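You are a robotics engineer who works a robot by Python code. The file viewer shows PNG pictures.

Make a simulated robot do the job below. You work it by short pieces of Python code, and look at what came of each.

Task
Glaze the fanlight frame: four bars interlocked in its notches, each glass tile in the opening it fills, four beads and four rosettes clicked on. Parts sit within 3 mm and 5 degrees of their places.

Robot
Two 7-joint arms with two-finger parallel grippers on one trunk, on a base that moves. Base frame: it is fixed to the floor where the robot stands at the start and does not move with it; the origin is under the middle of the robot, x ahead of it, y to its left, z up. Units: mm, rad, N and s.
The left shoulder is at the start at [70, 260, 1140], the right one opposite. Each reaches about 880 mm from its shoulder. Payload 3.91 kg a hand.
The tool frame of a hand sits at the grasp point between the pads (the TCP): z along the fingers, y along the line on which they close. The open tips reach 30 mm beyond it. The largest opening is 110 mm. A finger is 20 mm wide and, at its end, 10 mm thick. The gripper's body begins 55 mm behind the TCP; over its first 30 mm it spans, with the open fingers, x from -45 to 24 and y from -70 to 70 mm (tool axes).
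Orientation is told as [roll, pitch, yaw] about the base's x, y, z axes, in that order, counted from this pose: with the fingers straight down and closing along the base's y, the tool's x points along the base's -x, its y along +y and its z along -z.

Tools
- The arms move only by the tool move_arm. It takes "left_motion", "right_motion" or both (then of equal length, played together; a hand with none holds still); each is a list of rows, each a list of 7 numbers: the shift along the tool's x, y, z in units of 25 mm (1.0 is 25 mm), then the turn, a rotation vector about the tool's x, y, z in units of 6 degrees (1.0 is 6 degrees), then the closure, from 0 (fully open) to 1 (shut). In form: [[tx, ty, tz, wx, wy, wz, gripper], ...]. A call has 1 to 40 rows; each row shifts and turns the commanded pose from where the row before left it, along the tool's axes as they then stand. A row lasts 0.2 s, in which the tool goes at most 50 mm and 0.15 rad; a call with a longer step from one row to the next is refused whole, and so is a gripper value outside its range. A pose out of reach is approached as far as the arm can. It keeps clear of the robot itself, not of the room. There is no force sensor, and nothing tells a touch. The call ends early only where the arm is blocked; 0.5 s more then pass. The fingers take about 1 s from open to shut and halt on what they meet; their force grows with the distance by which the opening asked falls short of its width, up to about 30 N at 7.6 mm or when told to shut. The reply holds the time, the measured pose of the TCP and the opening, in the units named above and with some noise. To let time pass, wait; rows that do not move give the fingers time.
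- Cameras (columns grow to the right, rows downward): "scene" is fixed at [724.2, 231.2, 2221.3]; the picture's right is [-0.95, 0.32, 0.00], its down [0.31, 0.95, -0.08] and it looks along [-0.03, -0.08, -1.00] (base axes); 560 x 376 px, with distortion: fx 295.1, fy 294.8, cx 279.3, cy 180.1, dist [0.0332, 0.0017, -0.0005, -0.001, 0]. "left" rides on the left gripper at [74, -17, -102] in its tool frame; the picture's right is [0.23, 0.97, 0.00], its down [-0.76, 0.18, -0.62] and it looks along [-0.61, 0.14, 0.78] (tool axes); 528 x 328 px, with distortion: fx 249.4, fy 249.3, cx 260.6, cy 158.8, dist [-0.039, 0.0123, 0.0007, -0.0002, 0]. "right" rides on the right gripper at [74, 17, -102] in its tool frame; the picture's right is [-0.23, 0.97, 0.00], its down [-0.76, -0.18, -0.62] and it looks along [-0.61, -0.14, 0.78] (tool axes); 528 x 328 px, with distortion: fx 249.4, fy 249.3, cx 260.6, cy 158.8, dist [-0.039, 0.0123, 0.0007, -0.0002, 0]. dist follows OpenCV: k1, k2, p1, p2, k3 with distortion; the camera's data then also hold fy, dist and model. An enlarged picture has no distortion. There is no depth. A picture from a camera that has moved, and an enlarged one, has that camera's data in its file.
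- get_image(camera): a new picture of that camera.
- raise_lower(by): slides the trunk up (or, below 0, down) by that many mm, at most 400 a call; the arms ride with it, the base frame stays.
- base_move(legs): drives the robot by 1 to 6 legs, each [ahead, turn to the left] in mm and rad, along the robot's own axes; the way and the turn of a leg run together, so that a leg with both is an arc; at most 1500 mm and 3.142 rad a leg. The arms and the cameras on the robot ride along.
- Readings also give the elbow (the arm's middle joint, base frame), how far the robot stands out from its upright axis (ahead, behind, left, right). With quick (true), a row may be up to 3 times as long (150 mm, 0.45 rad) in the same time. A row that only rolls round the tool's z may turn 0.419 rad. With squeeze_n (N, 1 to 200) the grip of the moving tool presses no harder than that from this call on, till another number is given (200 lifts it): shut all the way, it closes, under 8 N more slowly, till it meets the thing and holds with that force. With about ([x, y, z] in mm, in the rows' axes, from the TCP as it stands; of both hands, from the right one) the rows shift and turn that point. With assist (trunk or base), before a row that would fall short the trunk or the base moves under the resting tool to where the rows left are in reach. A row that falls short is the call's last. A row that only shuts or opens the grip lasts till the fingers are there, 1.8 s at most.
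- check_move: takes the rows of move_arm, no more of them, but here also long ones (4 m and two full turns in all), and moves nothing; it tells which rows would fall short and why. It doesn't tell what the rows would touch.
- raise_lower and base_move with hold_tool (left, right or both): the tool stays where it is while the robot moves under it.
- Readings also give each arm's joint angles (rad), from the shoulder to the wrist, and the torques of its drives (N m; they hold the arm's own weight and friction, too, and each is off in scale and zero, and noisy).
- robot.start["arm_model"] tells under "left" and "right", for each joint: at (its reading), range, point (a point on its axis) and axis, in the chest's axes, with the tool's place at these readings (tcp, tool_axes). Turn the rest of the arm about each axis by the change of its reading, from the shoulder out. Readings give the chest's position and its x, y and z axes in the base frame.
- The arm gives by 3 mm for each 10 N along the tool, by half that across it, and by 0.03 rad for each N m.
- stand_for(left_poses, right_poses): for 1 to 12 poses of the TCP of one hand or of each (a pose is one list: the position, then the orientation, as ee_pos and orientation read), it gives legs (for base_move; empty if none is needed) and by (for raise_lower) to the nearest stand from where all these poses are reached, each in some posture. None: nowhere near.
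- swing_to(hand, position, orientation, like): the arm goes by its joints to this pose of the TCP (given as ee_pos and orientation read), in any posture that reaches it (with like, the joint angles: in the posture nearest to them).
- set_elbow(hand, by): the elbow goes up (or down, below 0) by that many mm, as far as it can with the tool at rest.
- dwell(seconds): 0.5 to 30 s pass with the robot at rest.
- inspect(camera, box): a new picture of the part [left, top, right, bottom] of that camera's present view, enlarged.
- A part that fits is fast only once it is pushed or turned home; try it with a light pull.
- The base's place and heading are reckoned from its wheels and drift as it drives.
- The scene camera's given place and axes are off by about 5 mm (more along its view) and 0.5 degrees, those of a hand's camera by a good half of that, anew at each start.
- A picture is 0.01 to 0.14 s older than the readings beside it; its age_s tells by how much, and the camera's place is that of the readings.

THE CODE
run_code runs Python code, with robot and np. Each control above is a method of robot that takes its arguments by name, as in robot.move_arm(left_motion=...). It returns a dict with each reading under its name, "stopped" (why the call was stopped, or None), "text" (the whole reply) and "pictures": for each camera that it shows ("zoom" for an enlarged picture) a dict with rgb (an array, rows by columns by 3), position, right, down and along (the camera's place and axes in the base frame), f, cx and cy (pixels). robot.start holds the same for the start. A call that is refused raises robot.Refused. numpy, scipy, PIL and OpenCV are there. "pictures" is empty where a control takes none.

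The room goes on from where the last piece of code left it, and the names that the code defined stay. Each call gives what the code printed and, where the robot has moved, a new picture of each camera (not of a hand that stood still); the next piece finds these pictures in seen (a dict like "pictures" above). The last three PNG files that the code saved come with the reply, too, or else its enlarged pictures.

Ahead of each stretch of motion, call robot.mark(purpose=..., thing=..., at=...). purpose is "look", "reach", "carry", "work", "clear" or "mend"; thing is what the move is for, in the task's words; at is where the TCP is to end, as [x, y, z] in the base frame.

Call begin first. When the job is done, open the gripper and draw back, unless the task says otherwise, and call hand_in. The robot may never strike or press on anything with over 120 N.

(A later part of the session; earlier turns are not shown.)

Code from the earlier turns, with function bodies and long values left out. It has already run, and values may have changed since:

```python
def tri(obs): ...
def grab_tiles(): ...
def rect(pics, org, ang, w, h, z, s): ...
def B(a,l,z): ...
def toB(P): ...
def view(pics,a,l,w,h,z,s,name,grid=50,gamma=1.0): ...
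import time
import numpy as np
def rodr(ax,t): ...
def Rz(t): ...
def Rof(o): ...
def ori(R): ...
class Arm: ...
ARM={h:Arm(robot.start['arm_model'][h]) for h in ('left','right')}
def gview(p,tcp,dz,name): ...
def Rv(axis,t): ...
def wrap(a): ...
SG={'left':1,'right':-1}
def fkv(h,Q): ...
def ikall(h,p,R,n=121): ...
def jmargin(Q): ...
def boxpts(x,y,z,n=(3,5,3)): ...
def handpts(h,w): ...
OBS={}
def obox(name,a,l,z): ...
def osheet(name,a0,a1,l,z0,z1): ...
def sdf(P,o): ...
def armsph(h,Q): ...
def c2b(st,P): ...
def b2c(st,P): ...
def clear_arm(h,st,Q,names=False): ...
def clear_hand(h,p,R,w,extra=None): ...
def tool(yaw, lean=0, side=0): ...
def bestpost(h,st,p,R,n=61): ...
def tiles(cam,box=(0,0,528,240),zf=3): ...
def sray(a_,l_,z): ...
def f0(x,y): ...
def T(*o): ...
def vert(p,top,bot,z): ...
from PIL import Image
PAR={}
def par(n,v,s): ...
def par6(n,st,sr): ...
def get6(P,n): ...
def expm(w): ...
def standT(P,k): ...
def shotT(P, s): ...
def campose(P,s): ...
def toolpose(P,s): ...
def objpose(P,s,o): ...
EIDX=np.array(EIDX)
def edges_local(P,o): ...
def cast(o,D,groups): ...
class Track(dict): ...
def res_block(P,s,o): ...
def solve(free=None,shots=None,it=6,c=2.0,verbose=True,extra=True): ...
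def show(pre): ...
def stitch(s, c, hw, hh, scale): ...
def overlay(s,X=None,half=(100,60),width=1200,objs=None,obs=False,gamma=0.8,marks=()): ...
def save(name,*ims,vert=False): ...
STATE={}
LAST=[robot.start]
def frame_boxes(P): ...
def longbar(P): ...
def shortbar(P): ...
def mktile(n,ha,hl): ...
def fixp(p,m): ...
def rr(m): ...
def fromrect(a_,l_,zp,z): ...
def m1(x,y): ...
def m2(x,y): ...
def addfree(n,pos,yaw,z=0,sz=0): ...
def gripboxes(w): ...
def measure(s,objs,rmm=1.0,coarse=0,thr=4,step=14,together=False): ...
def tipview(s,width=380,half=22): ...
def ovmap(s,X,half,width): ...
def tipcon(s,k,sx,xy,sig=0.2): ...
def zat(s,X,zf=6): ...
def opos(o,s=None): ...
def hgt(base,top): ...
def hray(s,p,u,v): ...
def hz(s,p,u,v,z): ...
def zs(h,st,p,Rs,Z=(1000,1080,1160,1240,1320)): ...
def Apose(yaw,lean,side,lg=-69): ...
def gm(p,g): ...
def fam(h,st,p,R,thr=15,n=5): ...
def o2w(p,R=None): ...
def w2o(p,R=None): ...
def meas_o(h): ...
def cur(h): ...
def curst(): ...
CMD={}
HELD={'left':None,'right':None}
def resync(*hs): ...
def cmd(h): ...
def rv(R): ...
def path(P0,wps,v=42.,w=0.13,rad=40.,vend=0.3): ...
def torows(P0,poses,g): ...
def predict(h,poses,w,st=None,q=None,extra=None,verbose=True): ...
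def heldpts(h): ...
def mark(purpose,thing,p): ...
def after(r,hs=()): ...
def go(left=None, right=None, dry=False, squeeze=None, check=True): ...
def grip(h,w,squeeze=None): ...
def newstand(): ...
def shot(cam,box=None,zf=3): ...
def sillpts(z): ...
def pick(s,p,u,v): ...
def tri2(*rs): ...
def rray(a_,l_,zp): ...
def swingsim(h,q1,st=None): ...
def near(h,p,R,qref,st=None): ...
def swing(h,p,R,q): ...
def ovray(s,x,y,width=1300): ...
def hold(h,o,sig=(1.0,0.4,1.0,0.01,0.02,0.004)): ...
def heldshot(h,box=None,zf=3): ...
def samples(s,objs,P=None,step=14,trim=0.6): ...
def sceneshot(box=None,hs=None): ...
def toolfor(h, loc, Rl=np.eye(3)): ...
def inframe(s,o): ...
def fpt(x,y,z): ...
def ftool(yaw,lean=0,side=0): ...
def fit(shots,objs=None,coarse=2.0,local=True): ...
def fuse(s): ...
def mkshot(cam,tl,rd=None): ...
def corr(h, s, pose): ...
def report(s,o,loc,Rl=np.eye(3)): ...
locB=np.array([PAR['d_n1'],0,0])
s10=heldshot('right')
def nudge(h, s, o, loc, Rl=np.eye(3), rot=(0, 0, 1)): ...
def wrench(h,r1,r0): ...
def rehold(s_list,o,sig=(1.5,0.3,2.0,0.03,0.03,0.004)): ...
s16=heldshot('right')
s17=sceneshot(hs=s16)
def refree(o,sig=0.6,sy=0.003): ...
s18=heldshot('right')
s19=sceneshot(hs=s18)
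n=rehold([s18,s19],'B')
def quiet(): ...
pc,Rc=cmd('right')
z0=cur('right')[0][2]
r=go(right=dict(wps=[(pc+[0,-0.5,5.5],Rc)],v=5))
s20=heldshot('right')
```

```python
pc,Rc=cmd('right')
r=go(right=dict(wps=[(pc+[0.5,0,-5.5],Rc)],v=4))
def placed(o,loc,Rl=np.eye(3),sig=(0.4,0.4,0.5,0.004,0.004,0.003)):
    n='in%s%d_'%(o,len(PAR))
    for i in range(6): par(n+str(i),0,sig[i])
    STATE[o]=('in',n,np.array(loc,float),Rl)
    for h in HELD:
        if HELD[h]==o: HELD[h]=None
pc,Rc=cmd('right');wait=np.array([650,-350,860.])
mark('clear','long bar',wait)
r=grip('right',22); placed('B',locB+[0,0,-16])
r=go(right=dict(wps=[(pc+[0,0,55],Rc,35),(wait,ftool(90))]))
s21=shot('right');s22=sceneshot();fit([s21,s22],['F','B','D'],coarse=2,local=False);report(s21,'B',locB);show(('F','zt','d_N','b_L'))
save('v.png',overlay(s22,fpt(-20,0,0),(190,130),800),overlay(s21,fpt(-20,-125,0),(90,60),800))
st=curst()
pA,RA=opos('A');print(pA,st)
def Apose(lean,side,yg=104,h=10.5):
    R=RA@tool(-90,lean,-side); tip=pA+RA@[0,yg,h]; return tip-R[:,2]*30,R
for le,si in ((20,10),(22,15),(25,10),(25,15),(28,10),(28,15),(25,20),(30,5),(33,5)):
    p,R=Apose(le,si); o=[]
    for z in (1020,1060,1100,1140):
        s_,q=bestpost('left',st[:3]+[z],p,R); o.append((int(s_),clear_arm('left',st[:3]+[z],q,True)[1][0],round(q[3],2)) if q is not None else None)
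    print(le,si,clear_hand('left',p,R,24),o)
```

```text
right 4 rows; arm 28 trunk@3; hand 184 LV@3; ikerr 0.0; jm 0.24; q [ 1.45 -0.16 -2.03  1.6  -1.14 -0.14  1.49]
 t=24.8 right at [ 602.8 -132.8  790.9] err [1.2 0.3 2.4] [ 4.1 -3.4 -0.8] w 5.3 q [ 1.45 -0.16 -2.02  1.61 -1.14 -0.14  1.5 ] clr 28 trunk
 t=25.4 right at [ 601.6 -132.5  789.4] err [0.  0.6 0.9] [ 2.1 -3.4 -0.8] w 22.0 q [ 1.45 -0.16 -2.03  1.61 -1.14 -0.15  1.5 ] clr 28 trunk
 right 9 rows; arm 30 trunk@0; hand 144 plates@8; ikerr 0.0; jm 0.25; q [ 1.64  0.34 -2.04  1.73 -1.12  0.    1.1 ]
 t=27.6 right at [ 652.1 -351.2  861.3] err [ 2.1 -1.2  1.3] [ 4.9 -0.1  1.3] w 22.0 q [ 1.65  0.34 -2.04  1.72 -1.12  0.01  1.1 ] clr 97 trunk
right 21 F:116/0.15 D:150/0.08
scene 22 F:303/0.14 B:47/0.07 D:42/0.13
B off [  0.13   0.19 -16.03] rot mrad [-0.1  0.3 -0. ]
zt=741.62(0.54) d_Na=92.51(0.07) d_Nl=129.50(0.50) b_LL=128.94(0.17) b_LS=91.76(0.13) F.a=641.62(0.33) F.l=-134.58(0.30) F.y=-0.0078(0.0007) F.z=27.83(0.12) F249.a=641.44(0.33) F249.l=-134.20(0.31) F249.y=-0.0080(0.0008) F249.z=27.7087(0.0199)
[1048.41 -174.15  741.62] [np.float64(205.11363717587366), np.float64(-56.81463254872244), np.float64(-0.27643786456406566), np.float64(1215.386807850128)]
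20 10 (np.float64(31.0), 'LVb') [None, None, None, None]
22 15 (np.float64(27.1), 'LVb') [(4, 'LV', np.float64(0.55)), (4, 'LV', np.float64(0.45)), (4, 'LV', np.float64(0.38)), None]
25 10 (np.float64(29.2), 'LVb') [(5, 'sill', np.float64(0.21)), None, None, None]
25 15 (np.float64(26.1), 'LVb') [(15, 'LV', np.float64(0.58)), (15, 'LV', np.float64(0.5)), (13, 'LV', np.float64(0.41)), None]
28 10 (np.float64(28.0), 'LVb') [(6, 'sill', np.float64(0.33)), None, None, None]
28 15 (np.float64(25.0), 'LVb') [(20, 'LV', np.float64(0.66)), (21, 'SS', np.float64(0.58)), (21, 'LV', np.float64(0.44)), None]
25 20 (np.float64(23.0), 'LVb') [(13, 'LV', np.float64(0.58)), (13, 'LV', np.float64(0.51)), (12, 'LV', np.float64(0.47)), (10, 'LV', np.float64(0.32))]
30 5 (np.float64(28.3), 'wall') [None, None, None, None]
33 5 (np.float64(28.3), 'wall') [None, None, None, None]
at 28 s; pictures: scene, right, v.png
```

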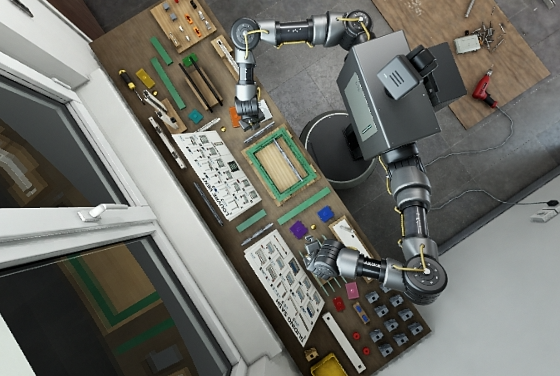

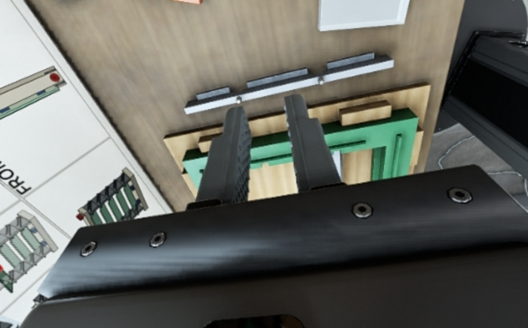

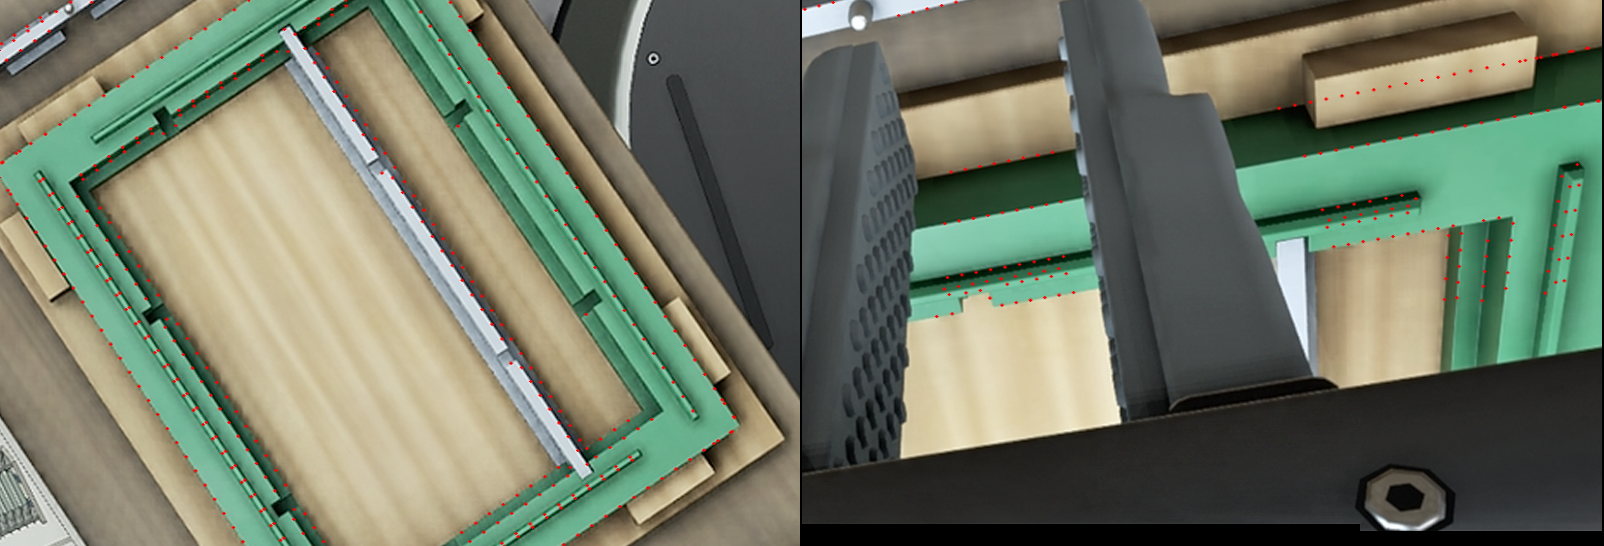

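```python
del OBS['strutL'],OBS['strutS']
osheet('strutL',1013,972,(-150,-360),744,1000); osheet('strutS',1035,997,(220,430),744,1000)
pG,RG=Apose(28,15,104,12.3)
# bar points in the tool frame once it has rolled into line with the pads
Rbar=RA@Rv('y',np.radians(-15)); E=edges_local(PAR,'A');X=np.vstack([E[:,0]+t*(E[:,1]-E[:,0]) for t in np.linspace(0,1,7)])
barT=((X@Rbar.T+pA+[0,0,2])-pG)@RG
def Away(x):
    # x: da, dl, dz, lean, side of the finger tips
    R=RA@tool(-90,x[3],-x[4]);return pG+RG[:,2]*30+np.array(x[:3])-R[:,2]*30,R
HP=np.vstack([handpts('left',22),barT]);OB=[o for k,o in OBS.items() if k in('LV','SS','sill','wall','strutL','strutS')]
def evalpath(W,stz,q0,detail=False):
    st=curst()[:3]+[stz];xs=np.vstack([W[i]+t*(W[i+1]-W[i]) for i in range(len(W)-1) for t in (0,.25,.5,.75)]+[W[-1]]);q=q0;Qs=[];Ps=[];e=0
    for x in xs:
        p,R=Away(x);q,er=ARM['left'].ik(b2c(st,p),Rz(-st[2])@R,q,it=8,lim=0.05);e+=max(0,er-0.5);Qs.append(q);Ps.append(HP@R.T+p)
    Qs=np.array(Qs);P,r_=armsph('left',Qs);Pb=c2b(st,P);Ps=np.array(Ps)
    ca=np.min([(sdf(Pb,o)-r_).min(1) for o in OB],0);ch=np.min([sdf(Ps,o).min(1) for o in OB],0);jm=jmargin(Qs)
    if detail: print(np.c_[xs,ca,ch,jm,Qs].round(2)[::2])
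    return np.exp(-ca/7).sum()+np.exp(-ch/7).sum()+0.3*np.exp(-jm/0.06).sum()+e*0.1
stz=1085
s_,qG=bestpost('left',curst()[:3]+[stz],pG,RG,241);print(s_,qG)
W=np.array([[0,0,0,28,15],[-8,0,25,28,17],[-25,6,80,28,22],[-35,25,160,28,28],[-45,35,250,28,35],[-75,35,300,28,38]],float)
from scipy.optimize import minimize
def f(v):
    W2=W.copy();W2[1:,[0,1,4]]+=v.reshape(-1,3)*[5,5,2];return evalpath(W2,stz,qG)+0.0006*(v**2).sum()
t0=time.time();res=minimize(f,np.zeros(15),method='L-BFGS-B',options=dict(maxiter=14,eps=0.1));print(res.fun,time.time()-t0)
WA=W.copy();WA[1:,[0,1,4]]+=res.x.reshape(-1,3)*[5,5,2];evalpath(WA,stz,qG,True);quiet()
```

```text
21.71428381600397 [ 1.15 -0.05  0.48  0.51 -0.02 -1.31 -1.45]
4.2199021856033125 51.464597940444946
[[  0.     0.     0.    28.    15.    21.73  22.62   0.35   1.15  -0.05   0.48   0.51  -0.02  -1.31  -1.45]
 [ -1.34   1.73  12.5   28.    15.45  18.01  23.86   0.34   1.13  -0.06   0.48   0.6   -0.02  -1.36  -1.45]
 [ -2.68   3.47  25.    28.    15.9   15.29  19.84   0.33   1.12  -0.08   0.47   0.67  -0.02  -1.41  -1.44]
 [ -9.39   6.55  52.5   28.    18.63  11.06  16.83   0.29   1.07  -0.12   0.45   0.88  -0.01  -1.51  -1.43]
 [-16.1    9.64  80.    28.    21.37  16.06  10.41   0.26   1.04  -0.14   0.42   1.03  -0.    -1.57  -1.41]
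 [-25.34  24.56 120.    28.    23.89  28.21   3.9    0.26   1.03  -0.14   0.4    1.18   0.01  -1.67  -1.4 ]
 [-34.57  39.49 160.    28.    26.42  55.89   5.1    0.25   1.04  -0.14   0.38   1.31   0.01  -1.76  -1.39]
 [-37.8   44.42 205.    28.    30.63  85.15  21.31   0.21   1.06  -0.13   0.33   1.39   0.02  -1.8   -1.36]
 [-41.02  49.35 250.    28.    34.83 118.72  23.16   0.18   1.1   -0.12   0.29   1.46   0.03  -1.83  -1.32]
 [-55.91  41.68 275.    28.    37.28 135.58  25.53   0.14   1.1   -0.13   0.23   1.53   0.04  -1.86  -1.27]
 [-70.79  34.01 300.    28.    39.72 153.2   36.2    0.11   1.1   -0.12   0.17   1.6    0.04  -1.9   -1.21]]
at 28 s; pictures: none, as the robot has not moved
```

```python
def edgepts(x,y,z,d=7):
    b=np.array([[*x,*y,*z]],float);E=b[:,EIDX].reshape(-1,2,3)
    return np.vstack([np.linspace(e[0],e[1],max(2,int(np.linalg.norm(e[1]-e[0])/d)+1)) for e in E])
def handpts(h,w):
    g=SG[h];w=round(float(w))
    if (h,w) not in HPC:
        HPC[h,w]=np.vstack([edgepts((-24,24),(-57,57),(-120,-55)),boxpts((-24,24),(-57,57),(-120,-55),(3,7,4)),edgepts((-48,-24),(-18,18),(-105,-58)),edgepts((62,104),(-17*g-20,-17*g+20),(-128,-92)),boxpts((30,60),(-17*g-8,-17*g+8),(-135,-120),(3,2,2))]+[edgepts((-10,10),sorted((k*w/2,k*(w/2+16))),(-55,10),10) for k in (1,-1)]+[edgepts((-10,10),sorted((k*w/2,k*(w/2+11))),(10,30),10) for k in (1,-1)])
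    return HPC[h,w]
HPC={}
def Away(x):
    R=RA@tool(90,-x[3],x[4]);return pA+RA@[0,104,12.3]+np.array(x[:3])-R[:,2]*30,R
pG,RG=Away([0,0,0,28,15]);barT=((X@Rbar.T+pA+[0,0,2])-pG)@RG
HP=np.vstack([handpts('left',20),barT]);OB=[o for k,o in OBS.items() if k in('LV','SS','sill','wall','strutL','strutS')]
fam('left',curst()[:3]+[1085],pG,RG,thr=12,n=8)
W=np.array([[0,0,0,28,15],[-12,2,40,28,15],[-27,12,95,28,16],[-33,25,160,28,18],[-38,35,255,28,24],[-70,35,300,28,30]],float)
s_,qG=bestpost('left',curst()[:3]+[stz],pG,RG,241);print(s_,qG)
def f(v):
    W2=W.copy();W2[1:,[0,1,3,4]]+=v.reshape(-1,4)*[4,4,1.5,2];return evalpath(W2,stz,qG)+0.002*(v**2).sum()
t0=time.time();res=minimize(f,np.zeros(20),method='L-BFGS-B',options=dict(maxiter=12,eps=0.1));print(res.fun,time.time()-t0)
WA=W.copy();WA[1:,[0,1,3,4]]+=res.x.reshape(-1,4)*[4,4,1.5,2];evalpath(WA,stz,qG,True);quiet()
```

```text
[ 1.15 -0.03  0.46  0.5  -0.11 -1.3   1.77] 18 [687.  78. 956.]
    [ 1.15 -0.04  0.47  0.51 -0.07 -1.3   1.73] 20 [686.  76. 956.]
    [ 1.15 -0.05  0.48  0.51 -0.04 -1.31  1.7 ] 21 [686.  74. 956.]
    [ 1.16 -0.06  0.49  0.51  0.04 -1.31  1.63] 17 [686.  70. 958.]
    [ 1.17 -0.07  0.51  0.5   0.11 -1.3   1.55] 12 [686.  67. 961.]
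    [ 1.51  0.14 -2.33  0.37 -0.44  0.76 -1.93] 17 [ 713.  102. 1039.]
    [ 1.52  0.16 -2.38  0.42 -0.36  0.75 -1.85] 19 [ 715.  109. 1044.]
    [ 1.54  0.17 -2.44  0.46 -0.29  0.75 -1.77] 20 [ 716.  113. 1048.]
21.714283816003814 [ 1.15 -0.05  0.48  0.51 -0.02 -1.31  1.69]
14.113337671039972 28.064100742340088
[[  0.     0.     0.    28.    15.    21.88  22.62   0.35   1.15  -0.05   0.48   0.51  -0.02  -1.31   1.69]
 [ -6.     1.    20.    28.    15.    14.46  19.59   0.33   1.12  -0.08   0.47   0.66  -0.02  -1.41   1.7 ]
 [-12.     2.    40.    28.    15.    10.16  14.12   0.31   1.11  -0.1    0.46   0.76  -0.02  -1.49   1.71]
 [-19.5    7.    67.5   28.    15.5    9.85  13.15   0.29   1.09  -0.11   0.45   0.89  -0.01  -1.59   1.72]
 [-27.    12.    95.    28.    16.    12.86   6.73   0.28   1.09  -0.13   0.44   0.99  -0.    -1.68   1.73]
 [-30.    18.5  127.5   28.    17.    27.02   2.42   0.26   1.11  -0.13   0.42   1.06   0.    -1.75   1.74]
 [-33.    25.   160.    28.    18.    50.01  10.6    0.2    1.14  -0.12   0.41   1.11   0.01  -1.81   1.75]
 [-35.5   30.   207.5   28.    21.    83.44  13.     0.14   1.18  -0.12   0.38   1.18   0.02  -1.86   1.78]
 [-38.    35.   255.    28.    24.   114.17  18.24   0.1    1.23  -0.11   0.34   1.23   0.03  -1.91   1.81]
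 [-54.    35.   277.5   28.    27.   127.3   19.18   0.07   1.17  -0.12   0.21   1.39   0.24  -1.93   1.7 ]
 [-70.    35.   300.    28.    30.   143.13  34.9    0.07   1.2   -0.12   0.22   1.41   0.13  -1.93   1.81]]
at 28 s; pictures: none, as the robot has not moved
```

```python
def detail(W,stz,q0):
    st=curst()[:3]+[stz];q=q0
    for x in np.vstack([W[i]+t*(W[i+1]-W[i]) for i in range(len(W)-1) for t in (0,.33,.67)]+[W[-1]]):
        p,R=Away(x);q,er=ARM['left'].ik(b2c(st,p),Rz(-st[2])@R,q,lim=0.05);P=HP@R.T+p;o=[]
        for k in ('LV','SS','sill','strutL'):
            d=sdf(P,OBS[k]);o.append('%s %.0f%s'%(k,d.min(),HP[d.argmin()].round().astype(int).tolist() if d.min()<17 else ''))
        c,nm=clear_arm('left',st,q,True);print(x.round(1),' '.join(o),'| arm %.0f %s jm %.2f'%(c[0],nm[0],jmargin(q)))
rng=np.random.default_rng(0);best=evalpath(WA,stz,qG);t0=time.time();n=0
while time.time()-t0<150:
    W2=WA.copy();i=rng.integers(1,len(W2));W2[i]+=rng.normal(size=5)*[4,5,5,2,2.5]*(rng.random(5)<0.5)
    if i<len(W2)-1 and rng.random()<0.4: W2[i+1]+=W2[i]-WA[i]
    W2[-1,2]=300;W2[-1,0]=-70
    c=evalpath(W2,stz,qG)+0.002*(np.diff(W2[:,3:],axis=0)**2).sum();n+=1
    if c<best: best=c;WA=W2
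print(n,best);detail(WA,stz,qG);quiet()
```

```text
3223 2.0111464340539484
[ 0.  0.  0. 28. 15.] LV 51 SS 108 sill 24 strutL 23 | arm 22 LV jm 0.35
[  1.5   1.2 -10.6  28.   16.4] LV 56 SS 110 sill 30 strutL 28 | arm 22 SS jm 0.35
[  3.    2.5 -21.5  27.9  17.8] LV 61 SS 112 sill 39 strutL 32 | arm 21 SS jm 0.35
[  4.5   3.7 -32.1  27.9  19.2] LV 66 SS 115 sill 48 strutL 38 | arm 19 SS jm 0.34
[-3.   5.7  4.9 27.6 18.4] LV 43 SS 103 sill 34 strutL 25 | arm 16 LV jm 0.31
[-10.7   7.7  43.   27.3  17.5] LV 24 SS 90 sill 18 strutL 22 | arm 11 LV jm 0.30
[-18.3   9.7  79.9  27.   16.7] LV 12[83, 3, -128] SS 78 sill 12[24, -57, -69] strutL 20 | arm 13 SS jm 0.29
[-23.5  27.1 123.7  27.   18.2] LV 12[24, 57, -55] SS 56 sill 14[-24, -57, -55] strutL 23 | arm 21 SS jm 0.28
[-28.9  45.  168.8  27.   19.8] LV 28 SS 38 sill 25 strutL 27 | arm 46 trunk jm 0.19
[-34.1  62.4 212.5  27.   21.3] LV 39 SS 42 sill 33 strutL 31 | arm 50 trunk jm 0.10
[-20.9  31.9 258.1  27.1  21.3] LV 32 SS 90 sill 26 strutL 50 | arm 52 trunk jm 0.14
[ -7.4   0.6 305.1  27.3  21.2] LV 67 SS 143 sill 60 strutL 79 | arm 54 trunk jm 0.23
[  5.8 -29.9 350.8  27.4  21.2] LV 110 SS 197 sill 102 strutL 119 | arm 55 trunk jm 0.30
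[-19.2 -52.7 334.   27.3  21.2] LV 82 SS 203 sill 92 strutL 89 | arm 45 trunk jm 0.26
[-45.  -76.1 316.7  27.3  21.1] LV 55 SS 213 sill 86 strutL 60 | arm 36 trunk jm 0.20
[-70.  -98.9 300.   27.2  21.1] LV 34 SS 226 sill 91 strutL 39 | arm 29 trunk jm 0.15
at 28 s; pictures: none, as the robot has not moved
```

```python
WA=np.array([[0,0,0,28,15],[-7,6,40,27.5,17],[-18,11,80,27,17],[-24,28,124,27,18],[-30,45,170,27,20],[-60,58,205,27,23],[-200,62,215,27,25]],float)
detail(WA,1085,qG)
st=curst()[:3]+[1085];q=qG
for x in WA: p,R=Away(x);q,e=ARM['left'].ik(b2c(st,p),Rz(-st[2])@R,q,lim=0.05);print(q,c2b(st,fkv('left',q)['E'][0]))
qpre=q;ppre,Rpre=Away(WA[-1]);print(ppre,curst())
swingsim('left',qpre)
swingsim('left',qpre,st)
print(LAST[0]['trunk travel left (down, up)'],cur('left')[0]);quiet()
```

```text
[ 0.  0.  0. 28. 15.] LV 51 SS 108 sill 24 strutL 23 | arm 22 LV jm 0.35
[-2.3  2.  13.2 27.8 15.7] LV 43 SS 104 sill 24 strutL 23 | arm 17 LV jm 0.33
[-4.7  4.  26.8 27.7 16.3] LV 34 SS 100 sill 19 strutL 24 | arm 13 LV jm 0.32
[-7.   6.  40.  27.5 17. ] LV 27 SS 95 sill 14[24, -57, -120] strutL 25 | arm 11 LV jm 0.31
[-10.6   7.6  53.2  27.3  17. ] LV 22 SS 88 sill 14[24, -57, -106] strutL 23 | arm 11 LV jm 0.30
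[-14.4   9.4  66.8  27.2  17. ] LV 15[104, 3, -128] SS 82 sill 13[24, -57, -84] strutL 22 | arm 11 SS jm 0.29
[-18.  11.  80.  27.  17.] LV 11[83, 3, -128] SS 77 sill 12[24, -57, -69] strutL 20 | arm 12 SS jm 0.29
[-20.   16.6  94.5  27.   17.3] LV 10[62, 3, -121] SS 70 sill 10[24, -57, -55] strutL 21 | arm 11 SS jm 0.29
[-22.   22.4 109.5  27.   17.7] LV 12[62, 3, -106] SS 62 sill 11[0, -57, -55] strutL 22 | arm 14 SS jm 0.29
[-24.  28. 124.  27.  18.] LV 12[24, 57, -55] SS 55 sill 14[-24, -57, -55] strutL 23 | arm 21 SS jm 0.28
[-26.   33.6 139.2  27.   18.7] LV 15[24, 57, -55] SS 48 sill 17[-24, -57, -55] strutL 24 | arm 31 SS jm 0.25
[-28.   39.4 154.8  27.   19.3] LV 22 SS 41 sill 20 strutL 25 | arm 42 SS jm 0.21
[-30.  45. 170.  27.  20.] LV 29 SS 38 sill 27 strutL 27 | arm 46 trunk jm 0.18
[-39.9  49.3 181.6  27.   21. ] LV 33 SS 40 sill 39 strutL 20 | arm 44 trunk jm 0.14
[-50.1  53.7 193.4  27.   22. ] LV 30 SS 44 sill 49 strutL 13[122, 28, 101] | arm 42 trunk jm 0.09
[-60.  58. 205.  27.  23.] LV 27 SS 48 sill 58 strutL 6[122, 28, 101] | arm 39 trunk jm 0.09
[-106.2   59.3  208.3   27.    23.7] LV -3[33, 10, 49] SS 73 sill 103 strutL 11[192, 21, 139] | arm 33 trunk jm 0.09
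[-153.8   60.7  211.7   27.    24.3] LV 15[192, 21, 139] SS 103 sill 149 strutL 56 | arm 27 trunk jm 0.09
[-200.   62.  215.   27.   25.] LV 56 SS 137 sill 194 strutL 100 | arm 1 table jm 0.09
[ 1.15 -0.05  0.48  0.51 -0.02 -1.31  1.69] [686.    73.51 956.53]
[ 1.09 -0.1   0.45  0.79 -0.02 -1.47  1.71] [672.27  57.33 936.01]
[ 1.09 -0.11  0.42  0.93 -0.   -1.61  1.73] [669.46  50.1  935.67]
[ 1.11 -0.11  0.41  1.05 -0.   -1.73  1.73] [672.5   50.66 942.02]
[ 1.13 -0.1   0.4   1.15  0.   -1.83  1.74] [677.05  52.36 951.41]
[ 1.14 -0.14  0.57  1.24 -0.53 -1.83  2.14] [673.78  42.5  952.68]
[ 0.7  -0.04 -0.15  1.94  0.78 -1.83  1.48] [594.89  83.24 815.7 ]
[837.04   4.33 993.15] [np.float64(205.11363717587366), np.float64(-56.81463254872244), np.float64(-0.27643786456406566), np.float64(1215.386807850128)]
arm -74.0 post2 hand (np.float64(22.6), 'SS') tcp [[759.0, 249.0, 1099.0], [860.0, 283.0, 1120.0], [920.0, 336.0, 1153.0], [940.0, 350.0, 1110.0], [940.0, 204.0, 1037.0]] elbow [[570.0, 393.0, 1428.0], [473.0, 530.0, 1191.0], [525.0, 374.0, 948.0]]
arm -74.0 post2 hand (np.float64(-2.9), 'SS') tcp [[759.0, 249.0, 969.0], [860.0, 283.0, 990.0], [920.0, 336.0, 1023.0], [940.0, 350.0, 980.0], [940.0, 204.0, 907.0]] elbow [[570.0, 393.0, 1297.0], [473.0, 530.0, 1061.0], [525.0, 374.0, 818.0]]
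[-726.0, 214.0] [ 758.95  247.84 1101.93]
at 28 s; pictures: none, as the robot has not moved
```

```python
def detail2(W,stz,q0):
    st=curst()[:3]+[stz];q=q0
    for x in np.vstack([W[i]+t*(W[i+1]-W[i]) for i in range(len(W)-1) for t in (0,.5)]+[W[-1]]):
        p,R=Away(x);q,er=ARM['left'].ik(b2c(st,p),Rz(-st[2])@R,q,lim=0.05);c,nm=clear_arm('left',st,q,True)
        Q=ikall('left',b2c(st,p),Rz(-st[2])@R,81);Q=Q[(Q[:,2]<-1)&(Q[:,1]<1.5)];cc=clear_arm('left',st,Q) if len(Q) else None
        print(x.round(0),'arm %.0f %s er %.1f'%(c[0],nm[0],er),q,'| best %.0f j3 %.2f j5 %.2f'%(cc.max(),*Q[cc.argmax()][[2,4]]) if len(Q) else '')
for stz in (1060,1100):
    q0=near('left',pG,RG,[1.52,0.16,-2.38,0.42,-0.36,0.75,-1.85],curst()[:3]+[stz]);detail2(WA,stz,q0)
quiet()
```

```text
[ 0.  0.  0. 28. 15.] arm 19 sill er 0.0 [ 1.59  0.18 -2.37  0.5  -0.4   0.73 -1.85] | best 20 j3 -2.43 j5 -0.33
[-4.  3. 20. 28. 16.] arm 17 SS er 0.0 [ 1.65  0.24 -2.33  0.64 -0.45  0.64 -1.87] | best 20 j3 -2.03 j5 -0.77
[-7.  6. 40. 28. 17.] arm 14 SS er 0.0 [ 1.71  0.27 -2.31  0.75 -0.48  0.58 -1.86] | best 22 j3 -1.71 j5 -1.02
[-12.   8.  60.  27.  17.] arm 13 SS er 0.0 [ 1.76  0.3  -2.3   0.82 -0.51  0.56 -1.86] | best 25 j3 -1.50 j5 -1.13
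[-18.  11.  80.  27.  17.] arm 16 SS er 0.0 [ 1.81  0.32 -2.3   0.88 -0.53  0.55 -1.85] | best 23 j3 -1.53 j5 -1.13
[-21.  20. 102.  27.  18.] arm 16 SS er 0.0 [ 1.86  0.35 -2.3   0.94 -0.55  0.54 -1.85] | best 28 j3 -1.31 j5 -1.24
[-24.  28. 124.  27.  18.] arm 24 SS er 0.0 [ 1.91  0.37 -2.3   0.98 -0.58  0.53 -1.85] | best 38 j3 -1.03 j5 -1.35
[-27.  36. 147.  27.  19.] arm 39 SS er 0.0 [ 1.96  0.4  -2.29  1.04 -0.6   0.52 -1.84] | best 46 j3 -1.49 j5 -1.20
[-30.  45. 170.  27.  20.] arm 53 SS er 0.0 [ 2.01  0.43 -2.29  1.08 -0.62  0.51 -1.84] | best 53 j3 -1.65 j5 -1.13
[-45.  52. 188.  27.  22.] arm 67 SS er 0.0 [ 2.07  0.48 -2.28  1.2  -0.64  0.44 -1.81] | best 67 j3 -2.22 j5 -0.69
[-60.  58. 205.  27.  23.] arm 85 SS er 0.0 [ 2.13  0.52 -2.26  1.31 -0.67  0.38 -1.78] | best 86 j3 -2.23 j5 -0.69
[-130.   60.  210.   27.   24.] arm 132 trunk er 0.0 [ 2.23  0.63 -2.22  1.66 -0.72  0.19 -1.65] | best 132 j3 -2.21 j5 -0.73
[-200.   62.  215.   27.   25.] arm 140 post2 er 0.0 [ 2.32  0.7  -2.2   1.96 -0.78  0.05 -1.49] | best 141 j3 -2.21 j5 -0.77
[ 0.  0.  0. 28. 15.] arm 19 sill er 0.0 [ 1.48  0.13 -2.41  0.35 -0.33  0.78 -1.83] | best 21 j3 -2.46 j5 -0.26
[-4.  3. 20. 28. 16.] arm 17 SS er 0.0 [ 1.56  0.21 -2.3   0.54 -0.45  0.64 -1.92] | best 19 j3 -2.11 j5 -0.66
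[-7.  6. 40. 28. 17.] arm 14 SS er 0.0 [ 1.62  0.26 -2.26  0.68 -0.49  0.56 -1.93] | best 21 j3 -1.79 j5 -0.91
[-12.   8.  60.  27.  17.] arm 14 SS er 0.0 [ 1.68  0.29 -2.25  0.77 -0.52  0.52 -1.92] | best 25 j3 -1.53 j5 -1.06
[-18.  11.  80.  27.  17.] arm 16 SS er 0.0 [ 1.73  0.32 -2.24  0.84 -0.55  0.5  -1.91] | best 23 j3 -1.38 j5 -1.13
[-21.  20. 102.  27.  18.] arm 17 SS er 0.0 [ 1.78  0.36 -2.23  0.91 -0.57  0.48 -1.91] | best 28 j3 -1.34 j5 -1.17
[-24.  28. 124.  27.  18.] arm 25 SS er 0.0 [ 1.83  0.39 -2.23  0.97 -0.59  0.47 -1.9 ] | best 38 j3 -1.09 j5 -1.28
[-27.  36. 147.  27.  19.] arm 39 SS er 0.0 [ 1.88  0.42 -2.22  1.03 -0.62  0.45 -1.9 ] | best 46 j3 -1.07 j5 -1.31
[-30.  45. 170.  27.  20.] arm 53 SS er 0.0 [ 1.93  0.45 -2.22  1.09 -0.64  0.43 -1.89] | best 53 j3 -1.93 j5 -0.88
[-45.  52. 188.  27.  22.] arm 67 SS er 0.0 [ 1.98  0.51 -2.2   1.22 -0.66  0.35 -1.86] | best 67 j3 -2.41 j5 -0.47
[-60.  58. 205.  27.  23.] arm 85 SS er 0.0 [ 2.04  0.55 -2.19  1.33 -0.68  0.29 -1.83] | best 86 j3 -2.47 j5 -0.44
[-130.   60.  210.   27.   24.] arm 137 SS er 0.0 [ 2.12  0.67 -2.16  1.68 -0.74  0.1  -1.69] | best 137 j3 -2.07 j5 -0.80
[-200.   62.  215.   27.   25.] arm 146 trunk er 0.0 [ 2.2   0.73 -2.13  1.98 -0.8  -0.05 -1.52] | best 148 j3 -2.03 j5 -0.88
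at 28 s; pictures: none, as the robot has not moved
```

```python
st=curst();dz=st[3]-1070
ppre,Rpre=Away([-150,60,212,27,24])
qpre=near('left',ppre+[0,0,dz],Rpre,[2.2,0.66,-2.18,1.76,-0.78,0.12,-1.63]);print(dz,ppre,qpre);swingsim('left',qpre)
q0=np.array(LAST[0]['left_joint angles']);qalt=qpre.copy()
print(near('right',cur('right')[0],cur('right')[1],np.array(LAST[0]['right_joint angles']),st[:3]+[1070]));quiet()
```

```text
145.38680785012798 [887.52   2.42 990.34] [ 2.21  0.67 -2.17  1.75 -0.77  0.12 -1.63]
arm 127.0 post1 hand (np.float64(82.9), 'SS') tcp [[759.0, 249.0, 1099.0], [748.0, 367.0, 1083.0], [767.0, 325.0, 1005.0], [817.0, 170.0, 989.0], [851.0, 33.0, 1047.0]] elbow [[570.0, 393.0, 1428.0], [451.0, 534.0, 1273.0], [600.0, 453.0, 1186.0]]
[ 1.92  0.38 -1.93  1.83 -1.27  0.26  1.17]
at 28 s; pictures: none, as the robot has not moved
```

```python
ppre,Rpre=Away([-250,60,215,27,24])
qpre=near('left',ppre+[0,0,dz],Rpre,[2.3,0.72,-2.18,2.1,-0.8,0.0,-1.45]);print(ppre,qpre);swingsim('left',qpre)
mark('reach','long bar (behind the sheet)',pG)
r=swing('left',ppre+[0,0,dz],Rpre,qpre)
cr=CMD['right']
r=robot.raise_lower(by=-float(dz),hold_tool='right');after(r);print(r['text']);resync()
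print(cur('left')[0],cur('right')[0],curst())
s23=shot('left',(0,0,528,300));fit([s23],None,coarse=2,local=False);show(('left','st1'))
save('v.png',overlay(s23,None,width=1300,marks=[sillpts(953)]))
```

```text
[787.52   2.42 993.34] [ 2.34  0.72 -2.16  2.14 -0.82 -0.02 -1.37]
arm 139.0 post1 hand (np.float64(97.6), 'post2') tcp [[759.0, 249.0, 1099.0], [735.0, 355.0, 1085.0], [743.0, 295.0, 1021.0], [771.0, 139.0, 1023.0], [772.0, 17.0, 1078.0]] elbow [[570.0, 393.0, 1428.0], [445.0, 534.0, 1279.0], [591.0, 462.0, 1203.0]]
 t=33.5 left at [ 786.6    1.4 1138.3] err [-1.  -1.  -0.4] [ 4.2 -0.4  1.2] w 110.1 q [ 2.3   0.74 -2.1   2.14 -0.87 -0.03 -1.37] clr 147 trunk
time: 36.3
left_ee_pos: [756.7, 218.4, 993.2]
left_orientation: [-0.417, 0.472, 1.84]
left_width: 110.1
left_joint angles: [2.306, 0.744, -2.103, 2.133, -0.864, -0.023, -1.372]
left_joint torques: [15.91, -6.12, 5.83, -3.19, 0.9, -0.42, -0.07]
left_elbow: [512.9, 498.3, 1259.1]
right_ee_pos: [721.8, -156.8, 861.2]
right_orientation: [-0.002, -0.002, 1.842]
right_width: 22.0
right_joint angles: [1.929, 0.372, -1.939, 1.834, -1.255, 0.262, 1.175]
right_joint torques: [22.0, -1.4, 6.47, -1.97, 0.22, -0.11, -0.24]
right_elbow: [628.8, -369.6, 1187.3]
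trunk travel left (down, up): [-580.0, 360.0]
robot x, y, heading: [213.3, -1.8, 0.0]
stands out: [616.0, 284.0, 575.0, 440.0]
chest position: [212.2, 1.2, 1070.3]
chest axes: [[1.0, 0.0008, -0.0001], [-0.0008, 1.0, 0.0], [0.0001, 0.0, 1.0]]
[788.21   2.47 993.21] [ 651.99 -348.73  860.84] [np.float64(205.03176394253896), np.float64(-57.47661537628398), np.float64(-0.27643786456406566), np.float64(1070.0861021549742)]
left 23 F:250/0.09 A:3/0.13 B:151/0.06 C:46/0.14 E1:29/0.09 E2:29/0.04
left_0=-0.92(0.16) left_1=-1.95(0.26) left_2=-1.77(0.43) left_3=-0.0078(0.0008) left_4=-0.0010(0.0007) left_5=0.0027(0.0006) st1_0=0.77(0.35) st1_1=0.08(0.37) st1_2=-0.27(0.33) st1_3=0.0010(0.0004) st1_4=-0.0005(0.0005) st1_5=0.0005(0.0006)
at 36 s; pictures: scene, left, v.png
```

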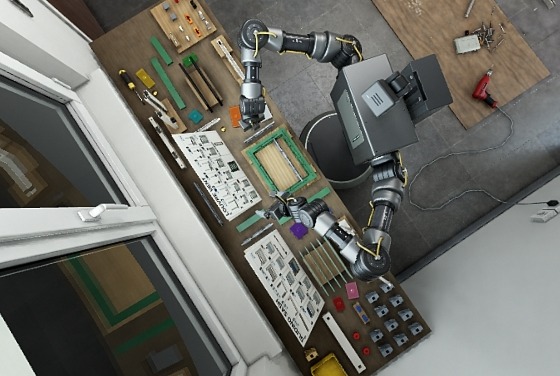

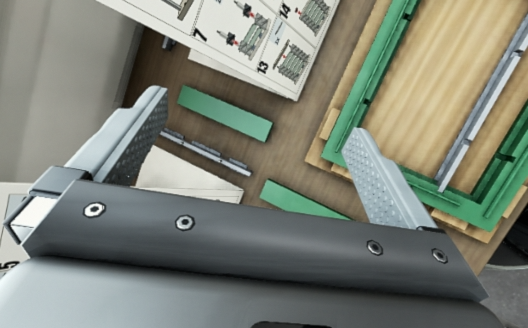

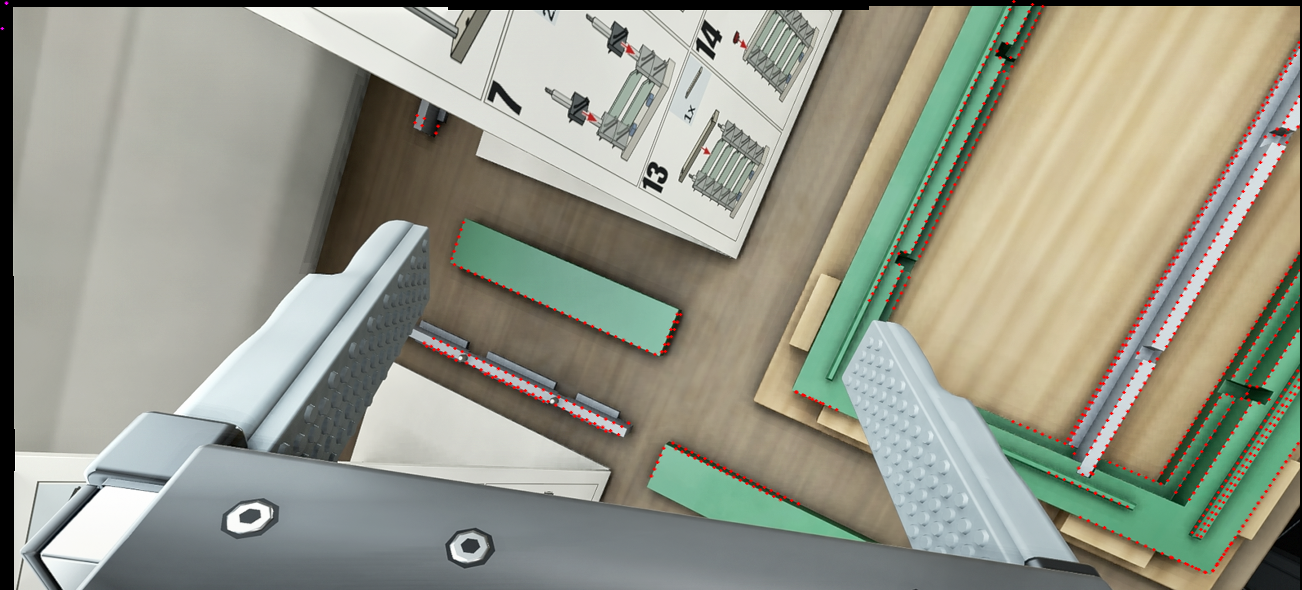

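```python
def boxmarks(k,d=8):
    c,R,hf=OBS[k];return edgepts((-hf[0],hf[0]),(-hf[1],hf[1]),(-hf[2],hf[2]),d)@R.T+c
def frontmarks(s,M):
    t,R=campose(PAR,s);return M[((M-t)@R)[:,2]>30]
r=go(left=dict(wps=[Away(WA[5]),Away(WA[4])],w=20,v=35,rad=25))
s24=shot('left',(0,0,528,300));fit([s24],None,coarse=2,local=False)
save('v.png',overlay(s24,None,width=1400,marks=[frontmarks(s24,m) for m in (sillpts(953),boxmarks('LV'),boxmarks('SS'),boxmarks('strutL'))]))
```

```text
left 9 rows; arm 53 SS@8; hand 22 LV@5; ikerr 0.0; jm 0.36; q [ 1.97  0.45 -2.21  1.07 -0.69  0.47 -1.9 ]
 t=38.6 left at [1010.4  -12.5  948.1] err [ 0.9 -0.2 -0.9] [-0.8 -4.8  0.3] w 20.3 q [ 1.96  0.45 -2.19  1.07 -0.69  0.46 -1.91] clr 53 SS
left 24 F:53/0.06 A:67/0.04 E2:19/0.08
at 39 s; pictures: scene, left, v.png
```

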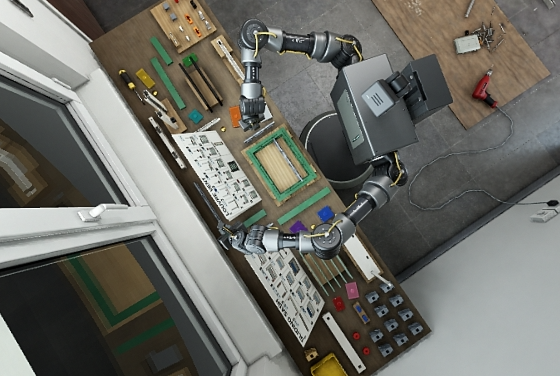

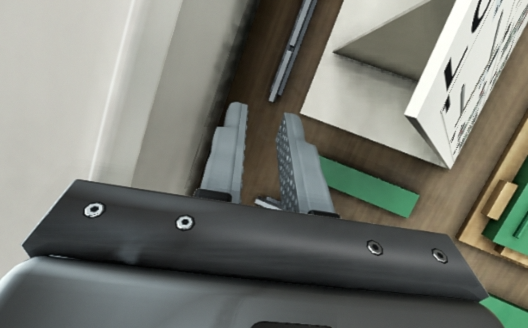

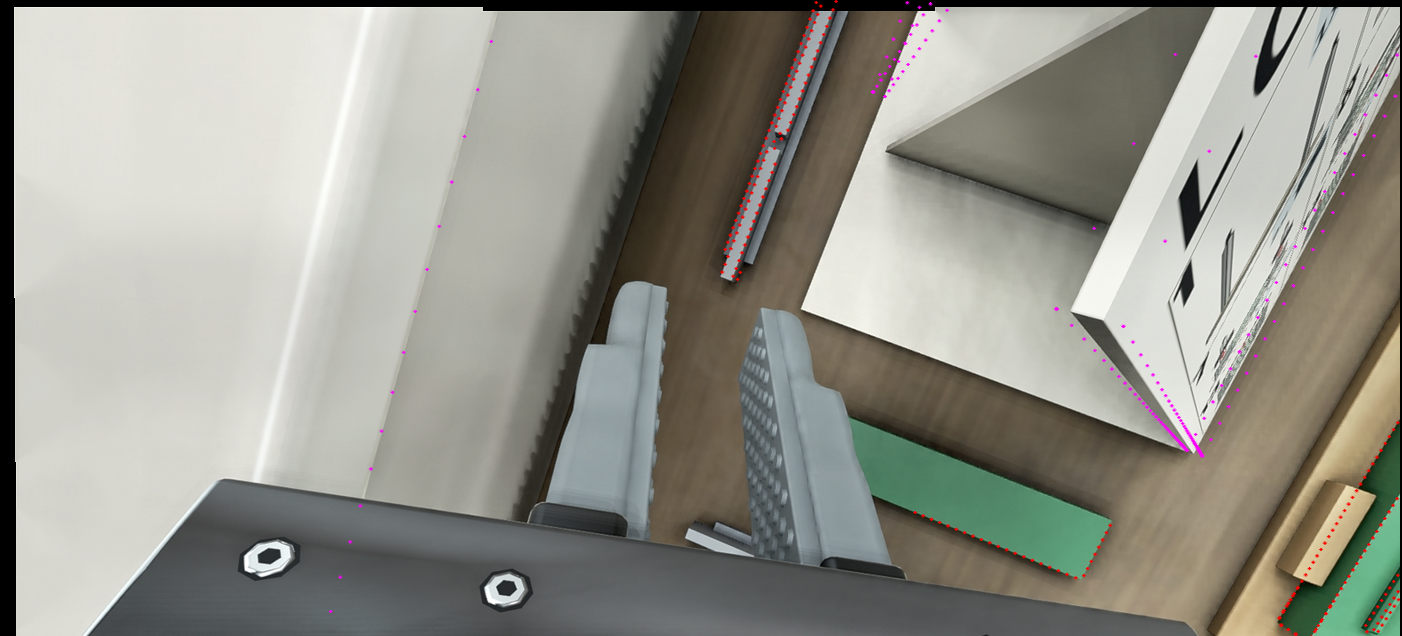

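```python
pA,RA=opos('A');print(pA)
r=go(left=dict(wps=[Away(WA[3]),Away(WA[2]),Away(WA[1]),Away([-1.5,1.5,14,28,15])],v=22,rad=12))
s25=shot('left',(60,0,460,215));fit([s25],None,coarse=2,local=False);show(('A.','zt','left','sh%d'%s25['id']))
tp,tR=toolpose(PAR,s25);pA,RA=opos('A');print('tips',RA.T@(tp+tR[:,2]*30-pA))
save('v.png',overlay(s25,pA+[0,104,14],(70,45),900),*tipview(s25,300,14))
```

```text
[1048.4  -174.    741.62]
 left 10 rows; arm 14 SS@6; hand 9 LV@4; ikerr 0.0; jm 0.28; q [ 1.59  0.19 -2.29  0.5  -0.5   0.7  -1.95]
 t=40.9 left at [1041.4  -56.6  793.1] err [ 1.  -1.7 -0.4] [-0.4 -5.1 -8. ] w 20.3 q [ 1.58  0.2  -2.28  0.5  -0.5   0.7  -1.96] clr 19 sill
left 25 A:95/0.04
left_0=-0.87(0.15) left_1=-1.81(0.25) left_2=-1.91(0.41) left_3=-0.0077(0.0007) left_4=-0.0011(0.0006) left_5=0.0030(0.0006) zt=741.66(0.51) A.a=1048.47(0.39) A.l=-174.26(0.48) A.y=-0.0116(0.0012) A.z=0.0000(0.0000) sh25_0=-0.47(0.23) sh25_1=0.61(0.27) sh25_2=0.08(0.36) sh25_3=0.0000(0.0008) sh25_4=0.0001(0.0008) sh25_5=0.0002(0.0007)
tips [ -1.75 105.23  25.49]
at 41 s; pictures: scene, left, v.png
```

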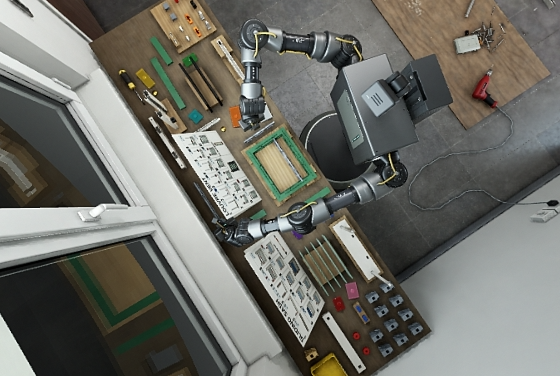

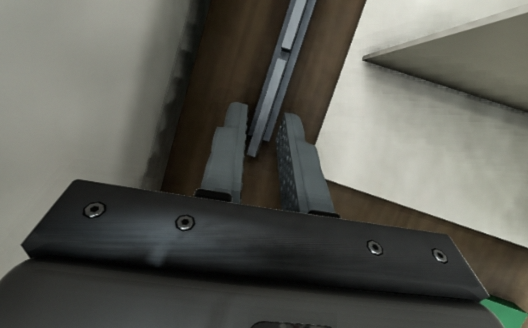

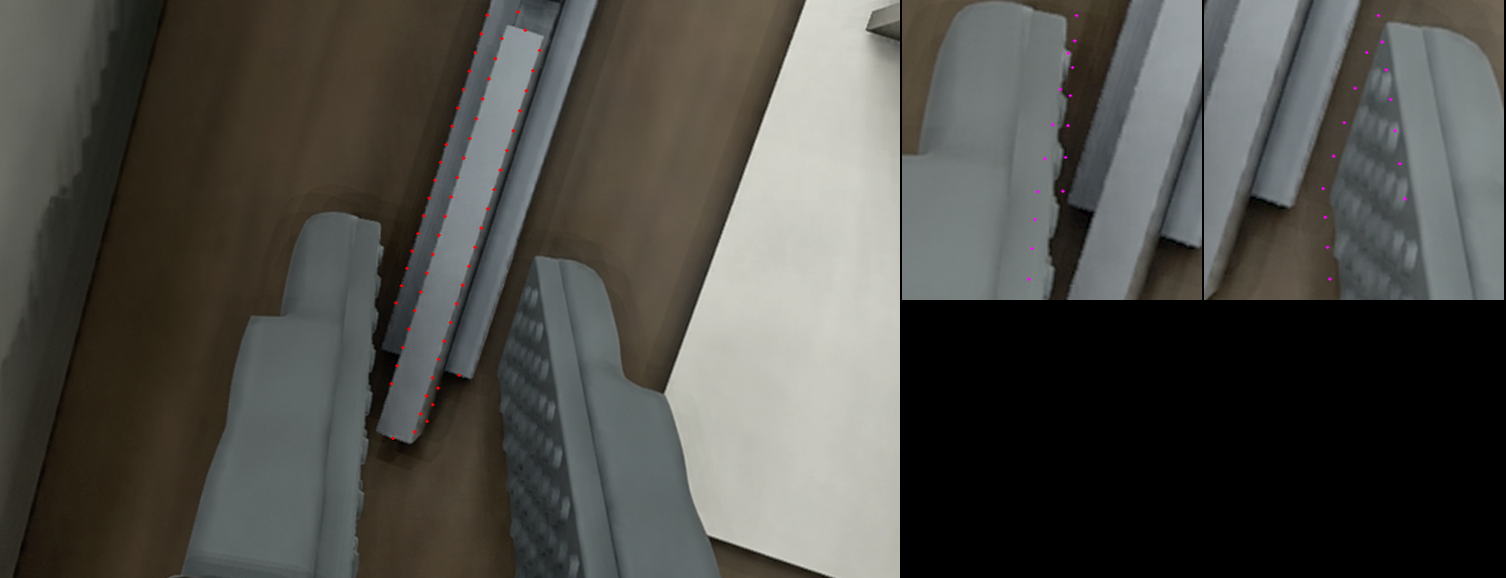

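```python
for k,p_ in ((-1,(165,16)),(1,(184,24))):
    s=s25;tp,tR=toolpose(PAR,s);c,sc_,h=ovmap(s,tp+tR@[0,k*s['w']/2,22],(14,14),300);tipcon(s,k,1,(np.array(p_)-h)/sc_+c)
solve(verbose=False);show(('left_','zt','g_'));pA,RA=opos('A')
r=go(left=dict(wps=[corr('left',s25,Away([0,0,-0.3,28,15]))],v=7))
r=grip('left',0)
tp,tR=cur('left');print(RA.T@(tp+tR[:,2]*30-pA))
# the bar rolls into line with the pads
hold('left','A',(2,0.4,2.5,0.03,0.04,0.01));k=STATE['A'];Rl=tool(90,-28,0).T;tl=np.array([0,0,30.])-Rl@np.array([0,104,10.3]);STATE['A']=('held',k[1],tl,Rl,None)
mark('carry','long bar',fpt(32,118,20))
r=go(left=dict(wps=[Away([-3,3,20,28,16])],v=10))
s26=heldshot('left',(60,0,460,215));s27=sceneshot((180,165,250,240),hs=s26);fit([s26,s27],['A'],coarse=4);show(k[1])
t,R=objpose(PAR,s26,'A');print(t,rv(R),t+R@[0,-129,0],t+R@[0,129,0])
save('v.png',overlay(s26,t+[0,90,14],(70,45),800),overlay(s27,t,(150,110),700))
```

```text
left_0=-0.91(0.13) left_1=-1.76(0.25) left_2=-1.80(0.39) left_3=-0.0076(0.0007) left_4=-0.0010(0.0006) left_5=0.0030(0.0006) zt=741.58(0.50) g_o=0.99(0.10) g_x=9.71(0.07) g_z=29.22(0.32)
 left 4 rows; arm 17 sill@3; hand 17 LVb@3; ikerr 0.1; jm 0.26; q [ 1.55  0.16 -2.31  0.42 -0.47  0.74 -1.94]
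 t=42.0 left at [1041.4  -57.7  780.3] err [-0.8 -1.6  0.3] [ 2.9 -4.4 -3.5] w 20.3 q [ 1.55  0.17 -2.31  0.44 -0.48  0.72 -1.94] clr 18 LV
 t=42.8 left at [1040.1  -56.5  781.2] err [-2.1 -0.4  1.2] [ 1.9 -4.4 -3.5] w 4.9 q [ 1.55  0.17 -2.3   0.44 -0.48  0.73 -1.94] clr 18 LV
[ -2.   104.18  14.  ]
 left 4 rows; arm 17 SS@3; hand 23 sill@0; ikerr 0.0; jm 0.27; q [ 1.61  0.23 -2.25  0.58 -0.52  0.64 -1.96]
 t=44.1 left at [1038.8  -54.5  801.4] err [ 0.2 -0.9  2.1] [ 0.7  1.3 -3.6] w 4.9 q [ 1.61  0.23 -2.25  0.59 -0.52  0.63 -1.96] clr 18 SS
left 26 A:57/0.03
scene 27 A:78/0.07
h23A_0=-1.56(0.47) h23A_1=-0.24(0.22) h23A_2=2.35(1.31) h23A_3=-0.0075(0.0061) h23A_4=-0.0152(0.0106) h23A_5=-0.0053(0.0038)
[1060.87 -170.45  764.59] [ 0.01 -0.23  0.12] [1076.21 -298.54  764.65] [1045.53  -42.37  764.52]
at 44 s; pictures: scene, left, v.png
```

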